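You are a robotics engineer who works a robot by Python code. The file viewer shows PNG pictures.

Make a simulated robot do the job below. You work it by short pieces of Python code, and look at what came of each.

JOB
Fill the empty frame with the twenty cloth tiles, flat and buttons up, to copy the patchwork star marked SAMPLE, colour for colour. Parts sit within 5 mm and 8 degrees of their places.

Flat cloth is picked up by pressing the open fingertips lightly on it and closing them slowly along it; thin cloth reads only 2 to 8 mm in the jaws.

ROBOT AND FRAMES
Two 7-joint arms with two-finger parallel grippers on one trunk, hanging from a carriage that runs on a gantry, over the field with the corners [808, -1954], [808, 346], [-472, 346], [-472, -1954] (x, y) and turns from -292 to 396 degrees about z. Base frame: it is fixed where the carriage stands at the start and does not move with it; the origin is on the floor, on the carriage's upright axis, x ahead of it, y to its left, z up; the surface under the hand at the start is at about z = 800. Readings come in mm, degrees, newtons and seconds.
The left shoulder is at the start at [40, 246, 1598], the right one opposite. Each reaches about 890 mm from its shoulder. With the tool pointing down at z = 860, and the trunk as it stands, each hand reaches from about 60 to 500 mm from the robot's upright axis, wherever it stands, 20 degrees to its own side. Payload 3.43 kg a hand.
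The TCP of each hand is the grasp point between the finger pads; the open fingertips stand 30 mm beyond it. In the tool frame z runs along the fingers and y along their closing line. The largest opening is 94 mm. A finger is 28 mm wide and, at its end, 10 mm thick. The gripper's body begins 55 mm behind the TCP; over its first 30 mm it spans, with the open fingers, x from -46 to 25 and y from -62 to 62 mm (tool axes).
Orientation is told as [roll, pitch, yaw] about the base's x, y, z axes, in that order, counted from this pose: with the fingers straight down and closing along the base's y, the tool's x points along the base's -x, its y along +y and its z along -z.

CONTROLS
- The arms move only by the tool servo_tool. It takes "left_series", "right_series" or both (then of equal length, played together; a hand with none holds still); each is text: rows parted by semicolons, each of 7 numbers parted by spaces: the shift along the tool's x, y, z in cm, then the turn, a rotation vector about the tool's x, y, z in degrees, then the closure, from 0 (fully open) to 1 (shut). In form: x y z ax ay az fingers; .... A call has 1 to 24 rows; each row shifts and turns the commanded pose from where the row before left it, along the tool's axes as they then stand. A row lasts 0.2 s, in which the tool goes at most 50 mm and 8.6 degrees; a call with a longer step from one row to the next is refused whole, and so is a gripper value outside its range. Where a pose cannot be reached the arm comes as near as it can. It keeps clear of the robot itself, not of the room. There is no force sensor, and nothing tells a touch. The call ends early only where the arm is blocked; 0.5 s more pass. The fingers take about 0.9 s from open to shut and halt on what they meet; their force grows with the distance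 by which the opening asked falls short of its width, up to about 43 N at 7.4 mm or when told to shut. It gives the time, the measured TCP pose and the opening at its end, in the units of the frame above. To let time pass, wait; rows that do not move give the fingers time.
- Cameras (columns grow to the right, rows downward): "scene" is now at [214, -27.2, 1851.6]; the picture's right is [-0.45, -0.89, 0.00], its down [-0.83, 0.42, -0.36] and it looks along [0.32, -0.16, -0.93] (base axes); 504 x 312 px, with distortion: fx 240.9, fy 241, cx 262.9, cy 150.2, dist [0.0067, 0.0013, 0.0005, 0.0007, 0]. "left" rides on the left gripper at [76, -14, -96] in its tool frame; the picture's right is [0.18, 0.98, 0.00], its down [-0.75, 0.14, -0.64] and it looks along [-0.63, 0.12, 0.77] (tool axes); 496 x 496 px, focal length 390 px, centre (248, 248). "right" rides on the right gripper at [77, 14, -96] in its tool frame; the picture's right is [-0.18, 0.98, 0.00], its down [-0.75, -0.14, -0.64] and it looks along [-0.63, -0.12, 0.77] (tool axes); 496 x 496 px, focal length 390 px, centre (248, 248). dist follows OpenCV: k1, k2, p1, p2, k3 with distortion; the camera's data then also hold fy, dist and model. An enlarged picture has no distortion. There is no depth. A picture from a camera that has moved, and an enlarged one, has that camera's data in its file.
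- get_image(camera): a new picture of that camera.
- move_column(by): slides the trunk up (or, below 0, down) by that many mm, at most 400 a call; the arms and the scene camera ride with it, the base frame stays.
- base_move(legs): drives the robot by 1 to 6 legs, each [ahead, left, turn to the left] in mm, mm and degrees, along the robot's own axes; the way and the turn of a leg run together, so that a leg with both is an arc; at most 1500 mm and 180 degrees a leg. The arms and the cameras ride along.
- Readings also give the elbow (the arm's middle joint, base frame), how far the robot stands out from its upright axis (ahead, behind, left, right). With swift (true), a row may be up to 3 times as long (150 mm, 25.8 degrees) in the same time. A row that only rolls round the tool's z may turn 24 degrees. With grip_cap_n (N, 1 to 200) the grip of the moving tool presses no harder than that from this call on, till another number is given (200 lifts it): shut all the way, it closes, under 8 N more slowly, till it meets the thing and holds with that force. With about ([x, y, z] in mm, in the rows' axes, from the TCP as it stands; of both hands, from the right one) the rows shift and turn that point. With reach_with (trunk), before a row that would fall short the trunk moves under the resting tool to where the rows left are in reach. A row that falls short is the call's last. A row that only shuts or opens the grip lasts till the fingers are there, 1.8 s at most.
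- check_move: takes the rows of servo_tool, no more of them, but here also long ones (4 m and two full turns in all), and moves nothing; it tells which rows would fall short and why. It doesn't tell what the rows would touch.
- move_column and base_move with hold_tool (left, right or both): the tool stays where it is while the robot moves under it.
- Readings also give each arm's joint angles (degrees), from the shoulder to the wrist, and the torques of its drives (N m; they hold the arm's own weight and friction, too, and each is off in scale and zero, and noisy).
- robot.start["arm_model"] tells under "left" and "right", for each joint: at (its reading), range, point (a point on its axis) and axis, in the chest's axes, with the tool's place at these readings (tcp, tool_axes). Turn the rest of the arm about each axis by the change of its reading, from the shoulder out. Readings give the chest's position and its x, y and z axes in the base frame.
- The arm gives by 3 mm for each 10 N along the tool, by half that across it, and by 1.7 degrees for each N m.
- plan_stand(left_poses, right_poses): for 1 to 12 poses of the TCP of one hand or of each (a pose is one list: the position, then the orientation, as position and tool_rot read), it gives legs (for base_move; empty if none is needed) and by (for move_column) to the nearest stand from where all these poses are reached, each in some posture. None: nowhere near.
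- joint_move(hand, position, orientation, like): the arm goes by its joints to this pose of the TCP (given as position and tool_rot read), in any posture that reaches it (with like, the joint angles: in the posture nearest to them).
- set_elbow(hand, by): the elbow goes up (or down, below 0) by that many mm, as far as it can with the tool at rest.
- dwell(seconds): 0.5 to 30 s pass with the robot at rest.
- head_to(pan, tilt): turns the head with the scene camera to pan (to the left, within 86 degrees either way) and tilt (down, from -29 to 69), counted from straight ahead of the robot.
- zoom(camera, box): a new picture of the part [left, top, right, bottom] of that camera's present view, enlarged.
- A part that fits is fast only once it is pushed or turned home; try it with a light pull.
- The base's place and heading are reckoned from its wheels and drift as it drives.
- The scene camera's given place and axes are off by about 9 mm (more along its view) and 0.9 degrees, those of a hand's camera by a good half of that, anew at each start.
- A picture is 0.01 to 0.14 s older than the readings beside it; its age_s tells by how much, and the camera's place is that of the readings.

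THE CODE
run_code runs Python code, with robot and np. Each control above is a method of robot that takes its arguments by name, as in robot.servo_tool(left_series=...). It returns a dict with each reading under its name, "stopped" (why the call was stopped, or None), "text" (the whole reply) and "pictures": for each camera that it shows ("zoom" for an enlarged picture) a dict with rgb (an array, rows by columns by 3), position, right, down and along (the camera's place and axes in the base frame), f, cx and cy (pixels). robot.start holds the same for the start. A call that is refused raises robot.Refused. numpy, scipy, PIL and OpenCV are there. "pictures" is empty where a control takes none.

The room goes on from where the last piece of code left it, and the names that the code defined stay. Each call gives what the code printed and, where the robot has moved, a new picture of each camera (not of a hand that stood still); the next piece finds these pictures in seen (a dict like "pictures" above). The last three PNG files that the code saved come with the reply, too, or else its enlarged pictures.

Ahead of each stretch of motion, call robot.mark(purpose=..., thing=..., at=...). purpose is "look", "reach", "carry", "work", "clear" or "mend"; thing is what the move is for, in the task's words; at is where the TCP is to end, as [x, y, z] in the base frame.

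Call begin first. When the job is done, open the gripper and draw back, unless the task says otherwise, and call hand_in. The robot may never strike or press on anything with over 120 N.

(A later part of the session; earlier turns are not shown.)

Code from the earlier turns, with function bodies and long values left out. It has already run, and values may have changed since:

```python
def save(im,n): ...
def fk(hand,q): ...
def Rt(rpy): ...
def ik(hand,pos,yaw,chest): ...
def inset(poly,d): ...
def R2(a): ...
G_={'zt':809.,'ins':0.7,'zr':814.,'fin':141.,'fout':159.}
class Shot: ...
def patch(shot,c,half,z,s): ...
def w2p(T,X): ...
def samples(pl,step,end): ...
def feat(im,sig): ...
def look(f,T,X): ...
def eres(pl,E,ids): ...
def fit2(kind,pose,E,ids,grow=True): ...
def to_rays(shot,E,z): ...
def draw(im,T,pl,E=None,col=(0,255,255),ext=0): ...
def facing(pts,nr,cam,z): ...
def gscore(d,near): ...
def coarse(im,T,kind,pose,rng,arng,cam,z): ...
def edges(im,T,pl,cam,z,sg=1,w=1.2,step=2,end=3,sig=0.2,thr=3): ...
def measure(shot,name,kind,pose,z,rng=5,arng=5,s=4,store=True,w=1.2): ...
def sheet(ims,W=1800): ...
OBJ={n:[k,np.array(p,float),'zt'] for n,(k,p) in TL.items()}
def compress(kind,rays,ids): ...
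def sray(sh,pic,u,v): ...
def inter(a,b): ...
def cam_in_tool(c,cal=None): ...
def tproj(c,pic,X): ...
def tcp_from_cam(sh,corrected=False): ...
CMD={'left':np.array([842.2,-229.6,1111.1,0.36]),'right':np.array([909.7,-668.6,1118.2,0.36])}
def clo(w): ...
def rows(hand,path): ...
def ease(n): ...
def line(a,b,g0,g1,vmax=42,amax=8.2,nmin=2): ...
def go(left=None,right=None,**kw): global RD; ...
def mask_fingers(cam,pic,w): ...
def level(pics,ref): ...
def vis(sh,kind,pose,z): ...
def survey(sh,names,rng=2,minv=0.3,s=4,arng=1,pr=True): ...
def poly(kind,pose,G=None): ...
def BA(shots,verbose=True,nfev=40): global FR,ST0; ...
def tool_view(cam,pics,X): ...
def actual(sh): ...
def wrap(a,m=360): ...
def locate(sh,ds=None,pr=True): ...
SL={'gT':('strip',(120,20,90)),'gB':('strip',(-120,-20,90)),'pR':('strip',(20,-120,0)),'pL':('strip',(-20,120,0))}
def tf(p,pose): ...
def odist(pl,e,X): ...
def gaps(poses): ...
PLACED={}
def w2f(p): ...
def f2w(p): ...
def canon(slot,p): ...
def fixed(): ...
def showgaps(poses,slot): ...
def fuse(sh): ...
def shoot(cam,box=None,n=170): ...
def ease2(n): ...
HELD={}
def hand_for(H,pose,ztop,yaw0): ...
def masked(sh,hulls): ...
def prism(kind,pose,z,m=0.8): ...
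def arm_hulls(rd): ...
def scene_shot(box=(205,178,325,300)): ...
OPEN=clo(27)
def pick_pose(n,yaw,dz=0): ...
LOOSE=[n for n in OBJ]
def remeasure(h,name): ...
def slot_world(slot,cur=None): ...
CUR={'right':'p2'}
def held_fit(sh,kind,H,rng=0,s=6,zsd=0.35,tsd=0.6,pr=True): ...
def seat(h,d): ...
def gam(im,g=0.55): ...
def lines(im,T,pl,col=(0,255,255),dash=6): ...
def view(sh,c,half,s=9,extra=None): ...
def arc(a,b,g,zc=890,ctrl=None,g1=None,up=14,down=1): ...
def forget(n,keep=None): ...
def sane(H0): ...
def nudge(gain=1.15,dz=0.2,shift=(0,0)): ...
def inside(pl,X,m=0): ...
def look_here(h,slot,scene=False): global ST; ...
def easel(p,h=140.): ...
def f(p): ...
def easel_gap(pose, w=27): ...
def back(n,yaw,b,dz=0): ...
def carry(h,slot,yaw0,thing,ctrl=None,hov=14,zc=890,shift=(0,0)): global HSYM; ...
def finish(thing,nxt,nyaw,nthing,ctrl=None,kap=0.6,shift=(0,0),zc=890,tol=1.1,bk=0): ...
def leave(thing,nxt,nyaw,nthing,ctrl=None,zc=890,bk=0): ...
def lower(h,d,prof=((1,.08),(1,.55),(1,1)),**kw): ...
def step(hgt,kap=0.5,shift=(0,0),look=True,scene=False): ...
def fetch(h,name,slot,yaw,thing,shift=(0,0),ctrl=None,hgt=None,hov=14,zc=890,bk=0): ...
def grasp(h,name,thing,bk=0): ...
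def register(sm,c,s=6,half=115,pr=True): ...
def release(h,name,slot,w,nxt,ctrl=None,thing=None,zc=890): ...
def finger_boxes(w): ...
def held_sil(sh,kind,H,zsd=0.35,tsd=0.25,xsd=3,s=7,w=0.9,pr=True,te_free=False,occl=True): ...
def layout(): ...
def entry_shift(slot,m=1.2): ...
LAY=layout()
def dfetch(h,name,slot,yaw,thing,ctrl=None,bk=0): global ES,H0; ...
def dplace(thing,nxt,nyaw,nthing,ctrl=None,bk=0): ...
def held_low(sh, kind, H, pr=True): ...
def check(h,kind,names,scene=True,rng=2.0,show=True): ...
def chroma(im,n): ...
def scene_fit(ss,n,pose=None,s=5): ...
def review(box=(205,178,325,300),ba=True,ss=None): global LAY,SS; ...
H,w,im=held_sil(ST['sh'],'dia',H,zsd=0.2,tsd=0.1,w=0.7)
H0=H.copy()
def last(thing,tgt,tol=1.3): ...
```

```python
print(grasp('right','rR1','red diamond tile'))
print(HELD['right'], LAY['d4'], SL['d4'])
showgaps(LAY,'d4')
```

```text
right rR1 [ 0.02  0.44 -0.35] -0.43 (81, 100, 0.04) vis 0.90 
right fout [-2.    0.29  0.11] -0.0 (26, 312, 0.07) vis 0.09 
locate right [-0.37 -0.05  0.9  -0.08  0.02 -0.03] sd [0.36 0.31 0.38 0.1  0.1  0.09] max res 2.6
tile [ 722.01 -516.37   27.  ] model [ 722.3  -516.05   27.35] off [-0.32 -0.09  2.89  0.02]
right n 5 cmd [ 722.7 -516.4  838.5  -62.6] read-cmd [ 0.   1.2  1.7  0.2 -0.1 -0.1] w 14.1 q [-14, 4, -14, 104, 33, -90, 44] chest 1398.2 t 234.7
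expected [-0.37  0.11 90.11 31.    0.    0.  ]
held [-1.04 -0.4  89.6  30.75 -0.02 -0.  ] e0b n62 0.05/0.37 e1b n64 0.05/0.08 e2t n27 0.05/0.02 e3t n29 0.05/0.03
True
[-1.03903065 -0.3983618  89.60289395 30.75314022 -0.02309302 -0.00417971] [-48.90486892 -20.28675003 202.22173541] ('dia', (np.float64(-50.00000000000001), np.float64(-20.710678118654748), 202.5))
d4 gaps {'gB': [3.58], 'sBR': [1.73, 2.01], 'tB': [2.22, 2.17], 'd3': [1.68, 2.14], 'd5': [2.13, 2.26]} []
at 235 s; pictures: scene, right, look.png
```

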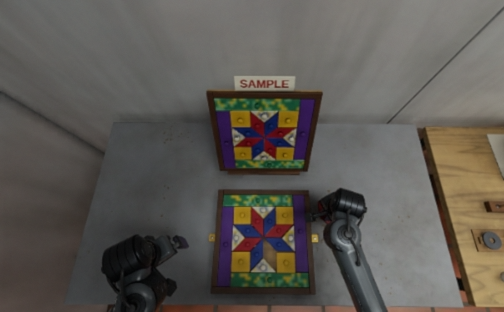

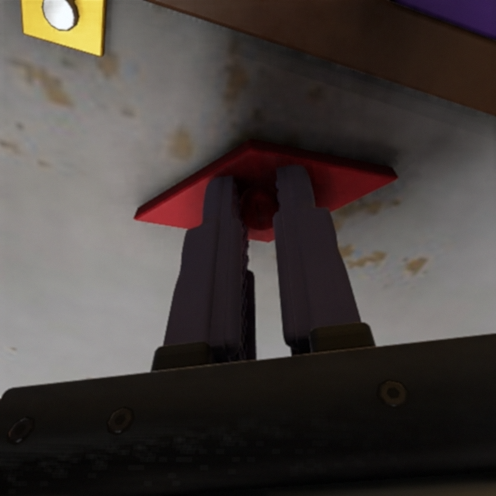

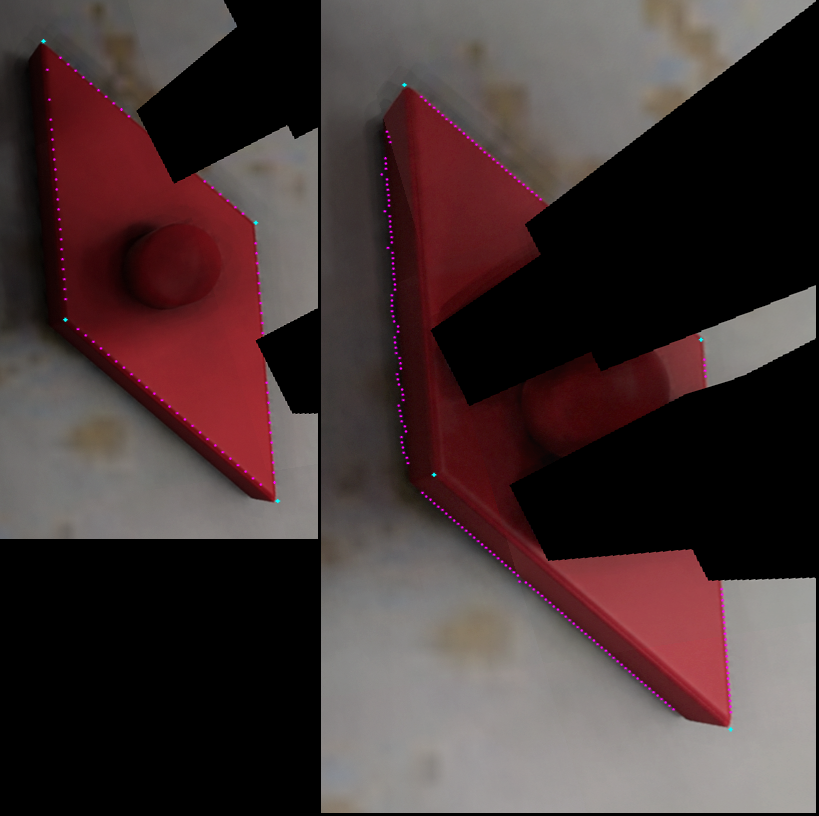

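```python
H0=HELD['right'].copy(); ES=np.zeros(2)
if carry('right','d4',-67.5,'red diamond tile',hov=13.5): look_here('right','d4'); print('sane',sane(H0))
```

```text
right n 12 cmd [ 600.7 -326.4  861.4  -67.2] read-cmd [-1.  -1.2  1.  -0.2  0.1 -0.2] w 14.1 q [-6, 16, -63, 110, 38, -94, 94] chest 1398.3 t 237.4
locate right [ 0.7   0.5  -0.42  0.06  0.01  0.06] sd [0.19 0.17 0.17 0.07 0.06 0.04] max res 2.1
edges 18 odd: ['p2@/3 0.40', 'rR2@/3 -0.45', 'fout/1 -0.30']
held [-1.31 -0.01 89.48 30.71  0.   -0.01] e0b n64 0.10/0.08 e1b n64 0.06/0.05 e2t n27 0.05/0.06 e3t n29 0.10/0.13
HAND tile [ 599.54 -325.67  831.54   22.16] hand [ 600.17 -326.86  862.25   -0.21    0.05  -67.32] off [-0.57 -0.5   0.8  -0.07]
TO GO [-0.58  1.13  0.1 ] height 13.87
d4 gaps {'gB': [4.13], 'sBR': [0.6, 0.97], 'tB': [3.43, 3.29], 'd3': [2.79, 3.34], 'd5': [0.94, 0.97]} []
sane True
at 237 s; pictures: scene, right, look.png
```

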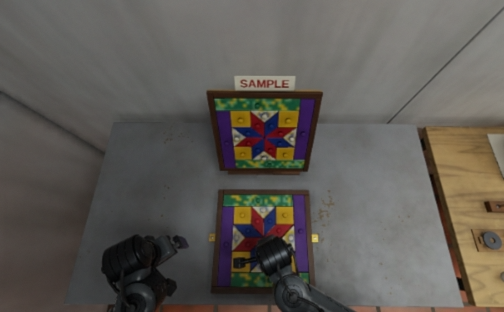

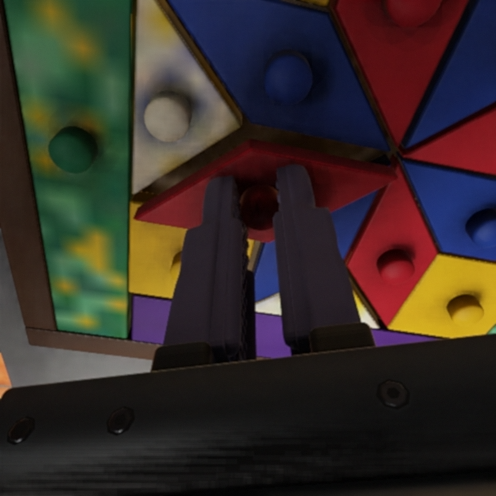

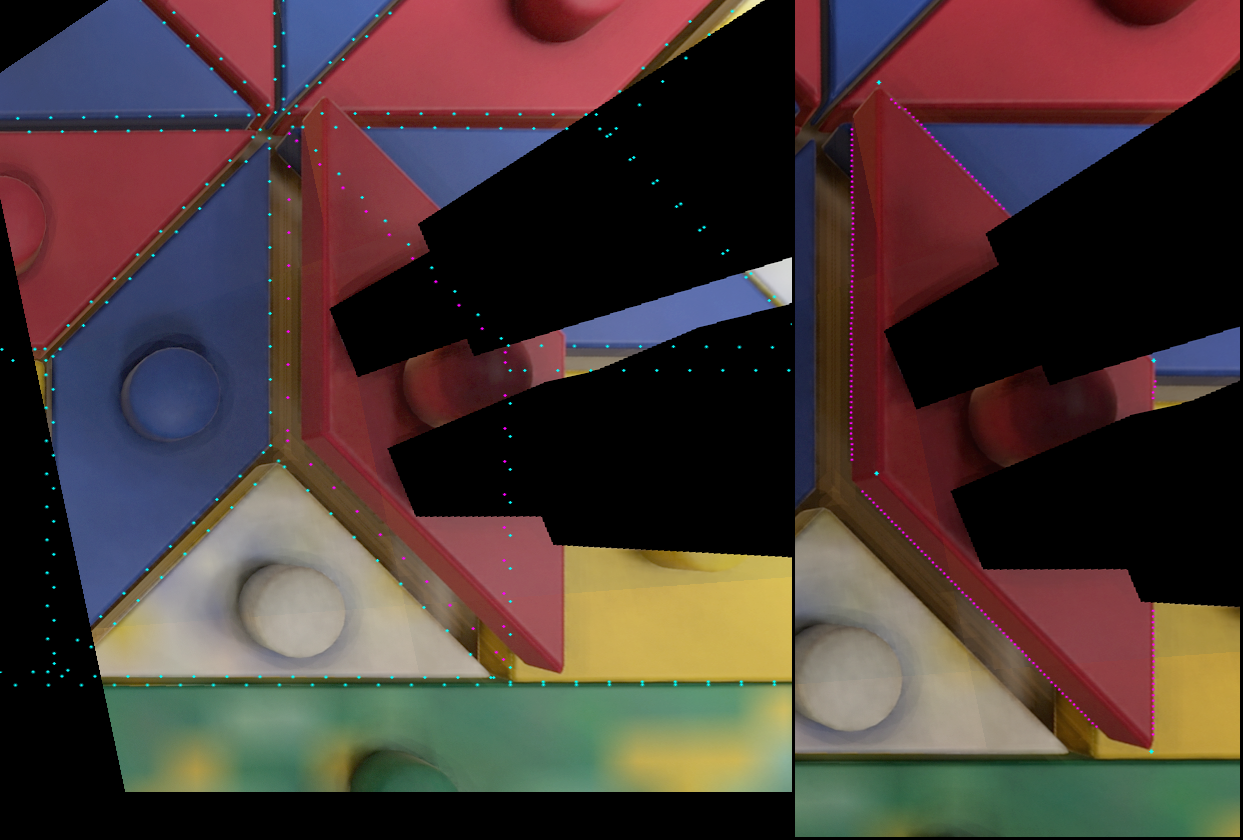

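```python
step(10.8,0.5); print(sane(H0))
```

```text
move [-0.36  0.37 -3.26  0.  ]
right n 3 cmd [ 600.4 -326.   858.2  -67.2] read-cmd [-1.4  1.8  1.2 -0.1  0.1 -0.2] w 14.1 q [-6, 16, -63, 109, 38, -93, 94] chest 1398.3 t 238.2
locate right [ 0.88 -0.59 -0.39  0.03  0.01  0.09] sd [0.2  0.17 0.17 0.07 0.06 0.04] max res 2.0
edges 18 odd: ['p2@/3 0.35', 'sqA@/2 -0.35', 'rR2@/3 -0.45', 'bL1@/2 lost', 'fout/1 -0.35']
held [-1.26  0.02 89.45 30.67  0.    0.  ] e0b n64 0.05/0.06 e1b n64 0.11/0.06 e2t n27 0.05/0.06 e3t n29 0.05/0.03
HAND tile [ 598.87 -324.16  828.97   22.18] hand [ 599.4  -325.33  859.63   -0.11    0.04  -67.27] off [-0.97  0.65  1.45 -0.02]
TO GO [ 0.1  -0.39  0.07] height 11.30
d4 gaps {'gB': [3.46], 'sBR': [2.11, 2.46], 'tB': [1.88, 1.76], 'd3': [1.28, 1.81], 'd5': [2.49, 2.54]} []
True
at 238 s; pictures: scene, look.png
```

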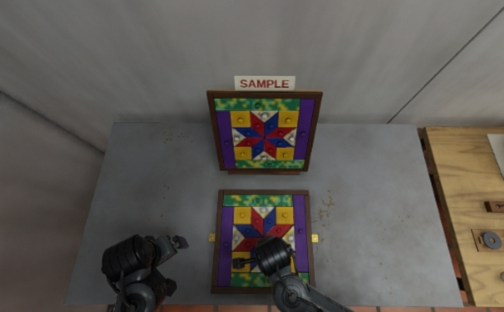

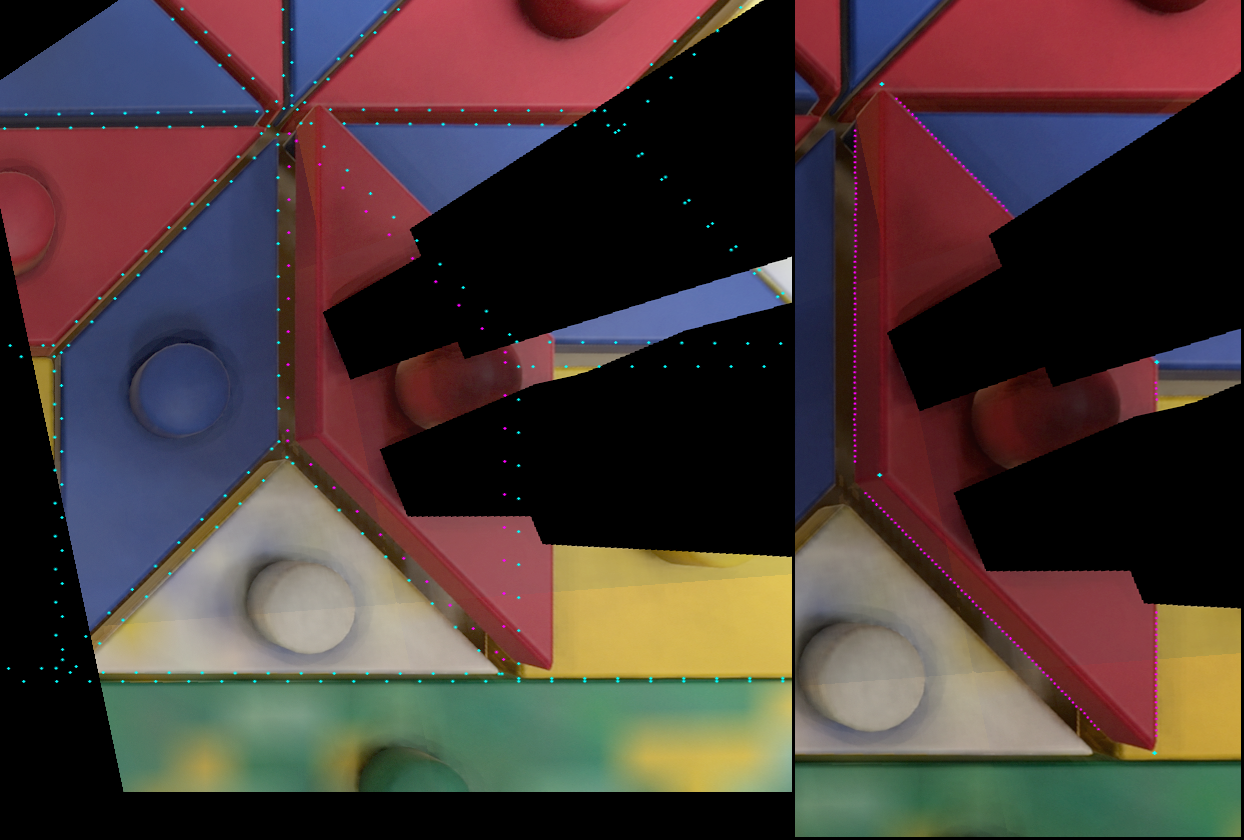

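```python
step(3,0.5)
if sane(H0) and ST['w'][2]-G_['zf']<4.6:
    step(-0.3,0.6)
    last('red diamond tile',np.array([600,-570,940,-35.]))
else: print('HOLD')
```

```text
move [ 0.11 -0.56 -8.17  0.  ]
right n 3 cmd [ 600.5 -326.5  850.   -67.2] read-cmd [ 0.   0.5 -0.1 -0.1  0.  -0.2] w 14.1 q [-7, 15, -62, 108, 38, -92, 93] chest 1398.3 t 239.2
locate right [0.07 0.24 0.32 0.03 0.05 0.05] sd [0.19 0.18 0.17 0.07 0.06 0.04] max res 1.7
edges 15 odd: ['p2@/3 0.40', 'sqA@/2 -0.30', 'rR2@/3 lost', 'bL1@/2 lost', 'fout/1 -0.35']
held [-1.26  0.02 89.45 30.67  0.    0.  ] e1b n64 0.16/0.03 e2t n14 0.25/0.16 e3t n30 0.00/0.03
HAND tile [ 599.93 -325.25  819.79   22.14] hand [ 600.47 -326.41  850.45   -0.15    0.04  -67.31] off [-0.01  0.13  0.44 -0.06]
TO GO [-0.96  0.7   0.12] height 2.12
d4 gaps {'gB': [4.51], 'sBR': [1.02, 1.41], 'tB': [3.41, 3.25], 'd3': [2.36, 2.93], 'd5': [0.97, 0.98]} []
move [-0.37  0.18 -2.87  0.  ]
right n 3 cmd [ 600.1 -326.4  847.1  -67.2] read-cmd [-0.2  0.4  1.7 -0.1  0.  -0.2] w 13.9 q [-7, 15, -61, 107, 38, -91, 92] chest 1398.3 t 239.8
locate right [ 0.37 -0.61 -0.36  0.   -0.02 -0.03] sd [0.18 0.17 0.17 0.07 0.06 0.04] max res 2.1
edges 17 odd: ['p2@/3 0.35', 'sqA@/2 -0.35', 'rR2@/3 -0.40', 'bL1@/2 0.45', 'fout/1 -0.30']
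held [-1.26  0.02 89.45 30.66  0.    0.  ] e1b n2 0.11/0.00 e2t n27 0.40/0.07 e3t n30 0.10/0.03
HAND tile [ 599.56 -325.13  817.79   22.08] hand [ 600.1  -326.26  848.45   -0.16   -0.03  -67.37] off [-0.01  0.1   1.32 -0.12]
TO GO [-0.6   0.58  0.17] height 0.12
d4 gaps {'gB': [4.12], 'sBR': [1.13, 1.58], 'tB': [3.07, 2.86], 'd3': [2.23, 2.86], 'd5': [1.32, 1.28]} []
right n 1 cmd [ 600.1 -326.4  847.1  -67.2] read-cmd [-0.3  0.5  1.7 -0.1  0.1 -0.2] w 27.4 q [-7, 15, -62, 107, 38, -91, 92] chest 1398.3 t 240.6
right n 9 cmd [ 600. -570.  940.  -35.] read-cmd [ 0.7  0.8 -0.2  0.1  0.   0.2] w 94.1 q [-34, 22, -18, 135, 50, -100, 12] chest 1398.4 t 243.0
scene rR1@ [-0.19 -0.27  0.08] 0.16 (88, 88, 0.06) 
d4 gaps {'gB': [3.97], 'sBR': [0.88, 1.29], 'tB': [3.13, 3.01], 'd3': [2.48, 3.0], 'd5': [1.25, 1.31]} []
at 243 s; pictures: scene, right, look.png, r.png
```

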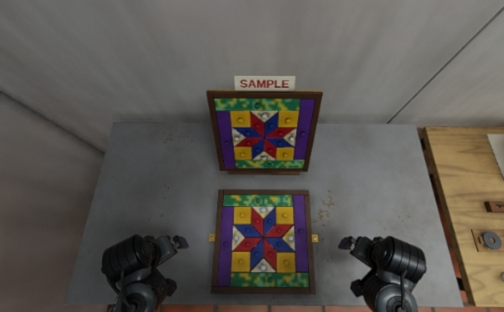

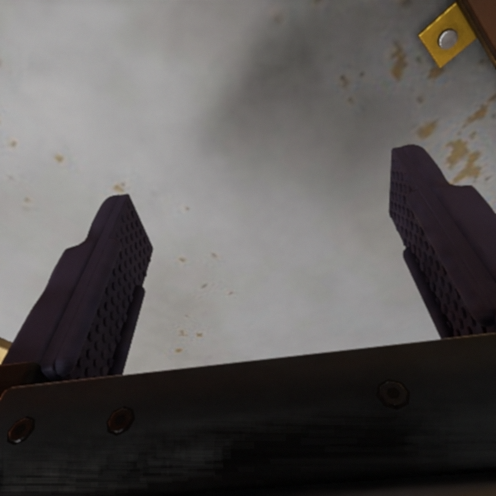

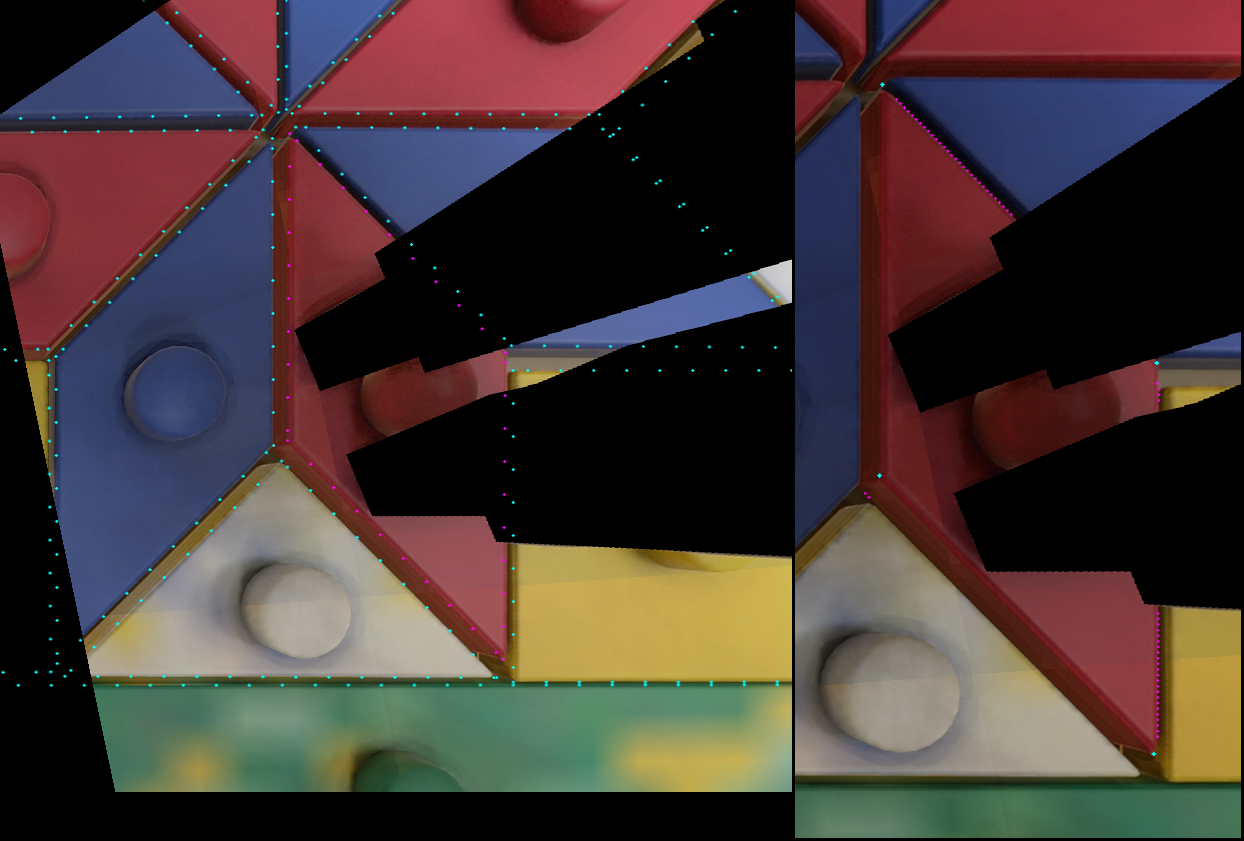

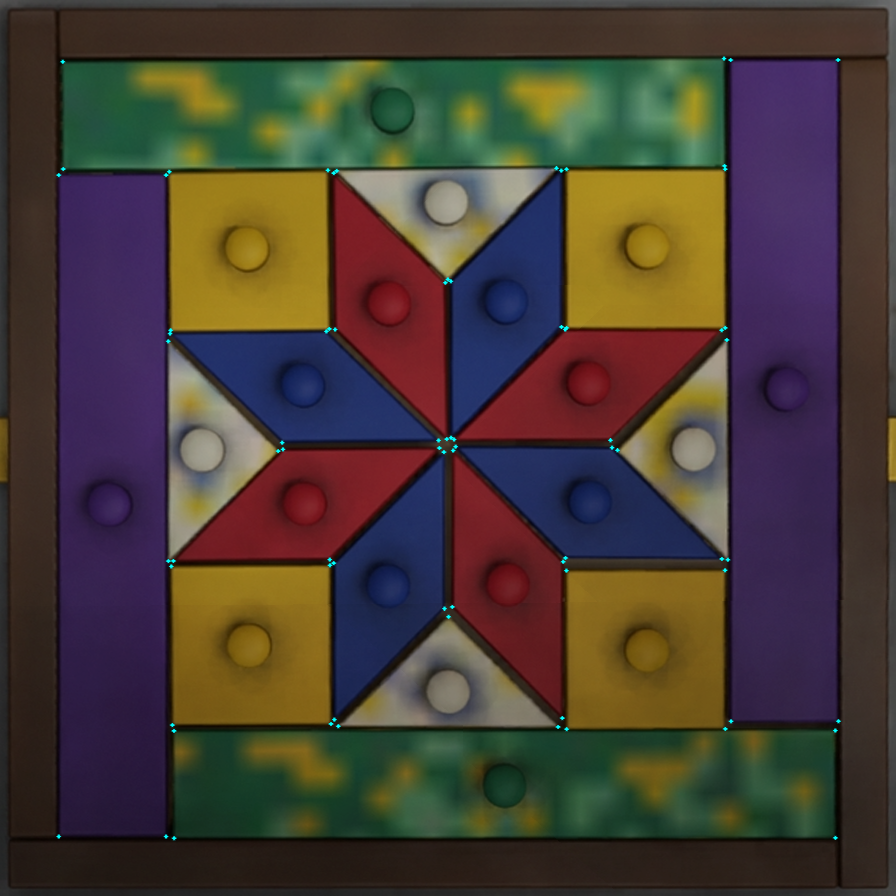

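```python
F=fixed()
for s in SL:
    d=np.array(F[s])-np.array(SL[s][1]); print(s,PLACED[s],d.round(1),'dist %.1f'%np.hypot(*d[:2]))
print(len(PLACED),LOOSE)
a=robot.zoom(camera='scene',box=[200,68,330,182])['pictures']['zoom']['rgb']
b=robot.zoom(camera='scene',box=[200,184,330,298])['pictures']['zoom']['rgb']
from PIL import Image
im=np.hstack([np.array(Image.fromarray(x).resize((780,684),Image.LANCZOS)) for x in(a,b)])
Image.fromarray(im).save('cmp.png')
```

```text
gT g2@ [-0.4 -0.5  0.2] dist 0.7
gB g1@ [ 0. -0. -0.] dist 0.0
pR p2@ [ 0.6 -0.  -0. ] dist 0.6
pL p1@ [-0.4  0.  -0. ] dist 0.4
sTL sqB@ [0.1 0.4 0.5] dist 0.4
sTR sqD@ [ 0.7  0.2 -0. ] dist 0.7
sBL sqA@ [ 0.5 -0.2  0.4] dist 0.5
sBR sqC@ [-1.2  0.3  0.1] dist 1.2
tT t1@ [0.5 0.5 0.6] dist 0.7
tB t2@ [-0.2  0.1 -0.2] dist 0.3
tL t3@ [-0.9  1.  -0. ] dist 1.3
tR t4@ [-0.6 -0.5  0.2] dist 0.8
d0 rL2@ [0.9 0.  0.5] dist 0.9
d1 bL2@ [1.3 1.5 0.8] dist 2.0
d2 rL1@ [0.8 0.8 0.5] dist 1.1
d3 bL1@ [1.  0.5 0.2] dist 1.1
d4 rR1@ [ 1.5 -0.4 -0.4] dist 1.5
d5 bR2@ [ 1.3 -0.1 -0.4] dist 1.3
d6 rR2@ [ 2.   0.2 -0.3] dist 2.0
d7 bR1@ [1.6 0.1 0. ] dist 1.6
20 []
at 243 s; pictures: cmp.png
```

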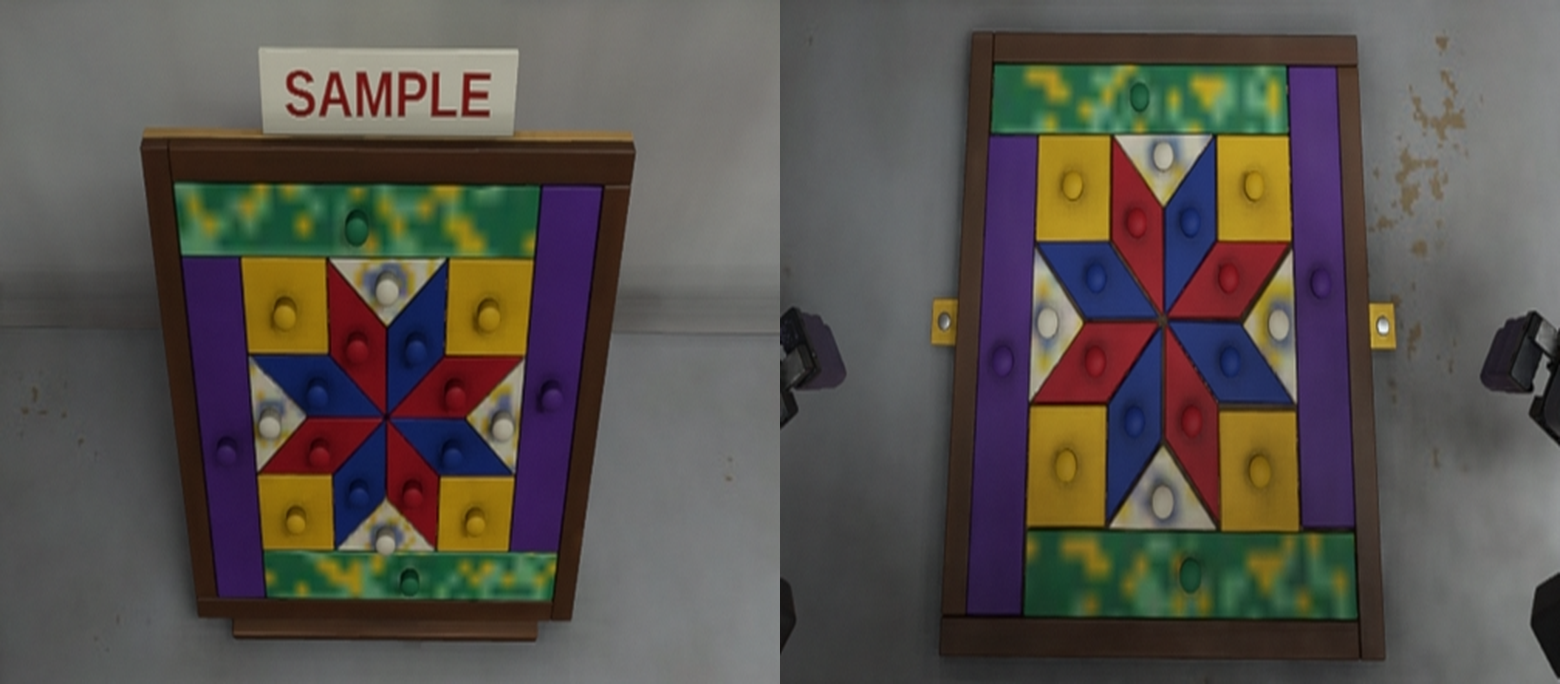

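Request:
hand_in()

```text
Handed in.
```

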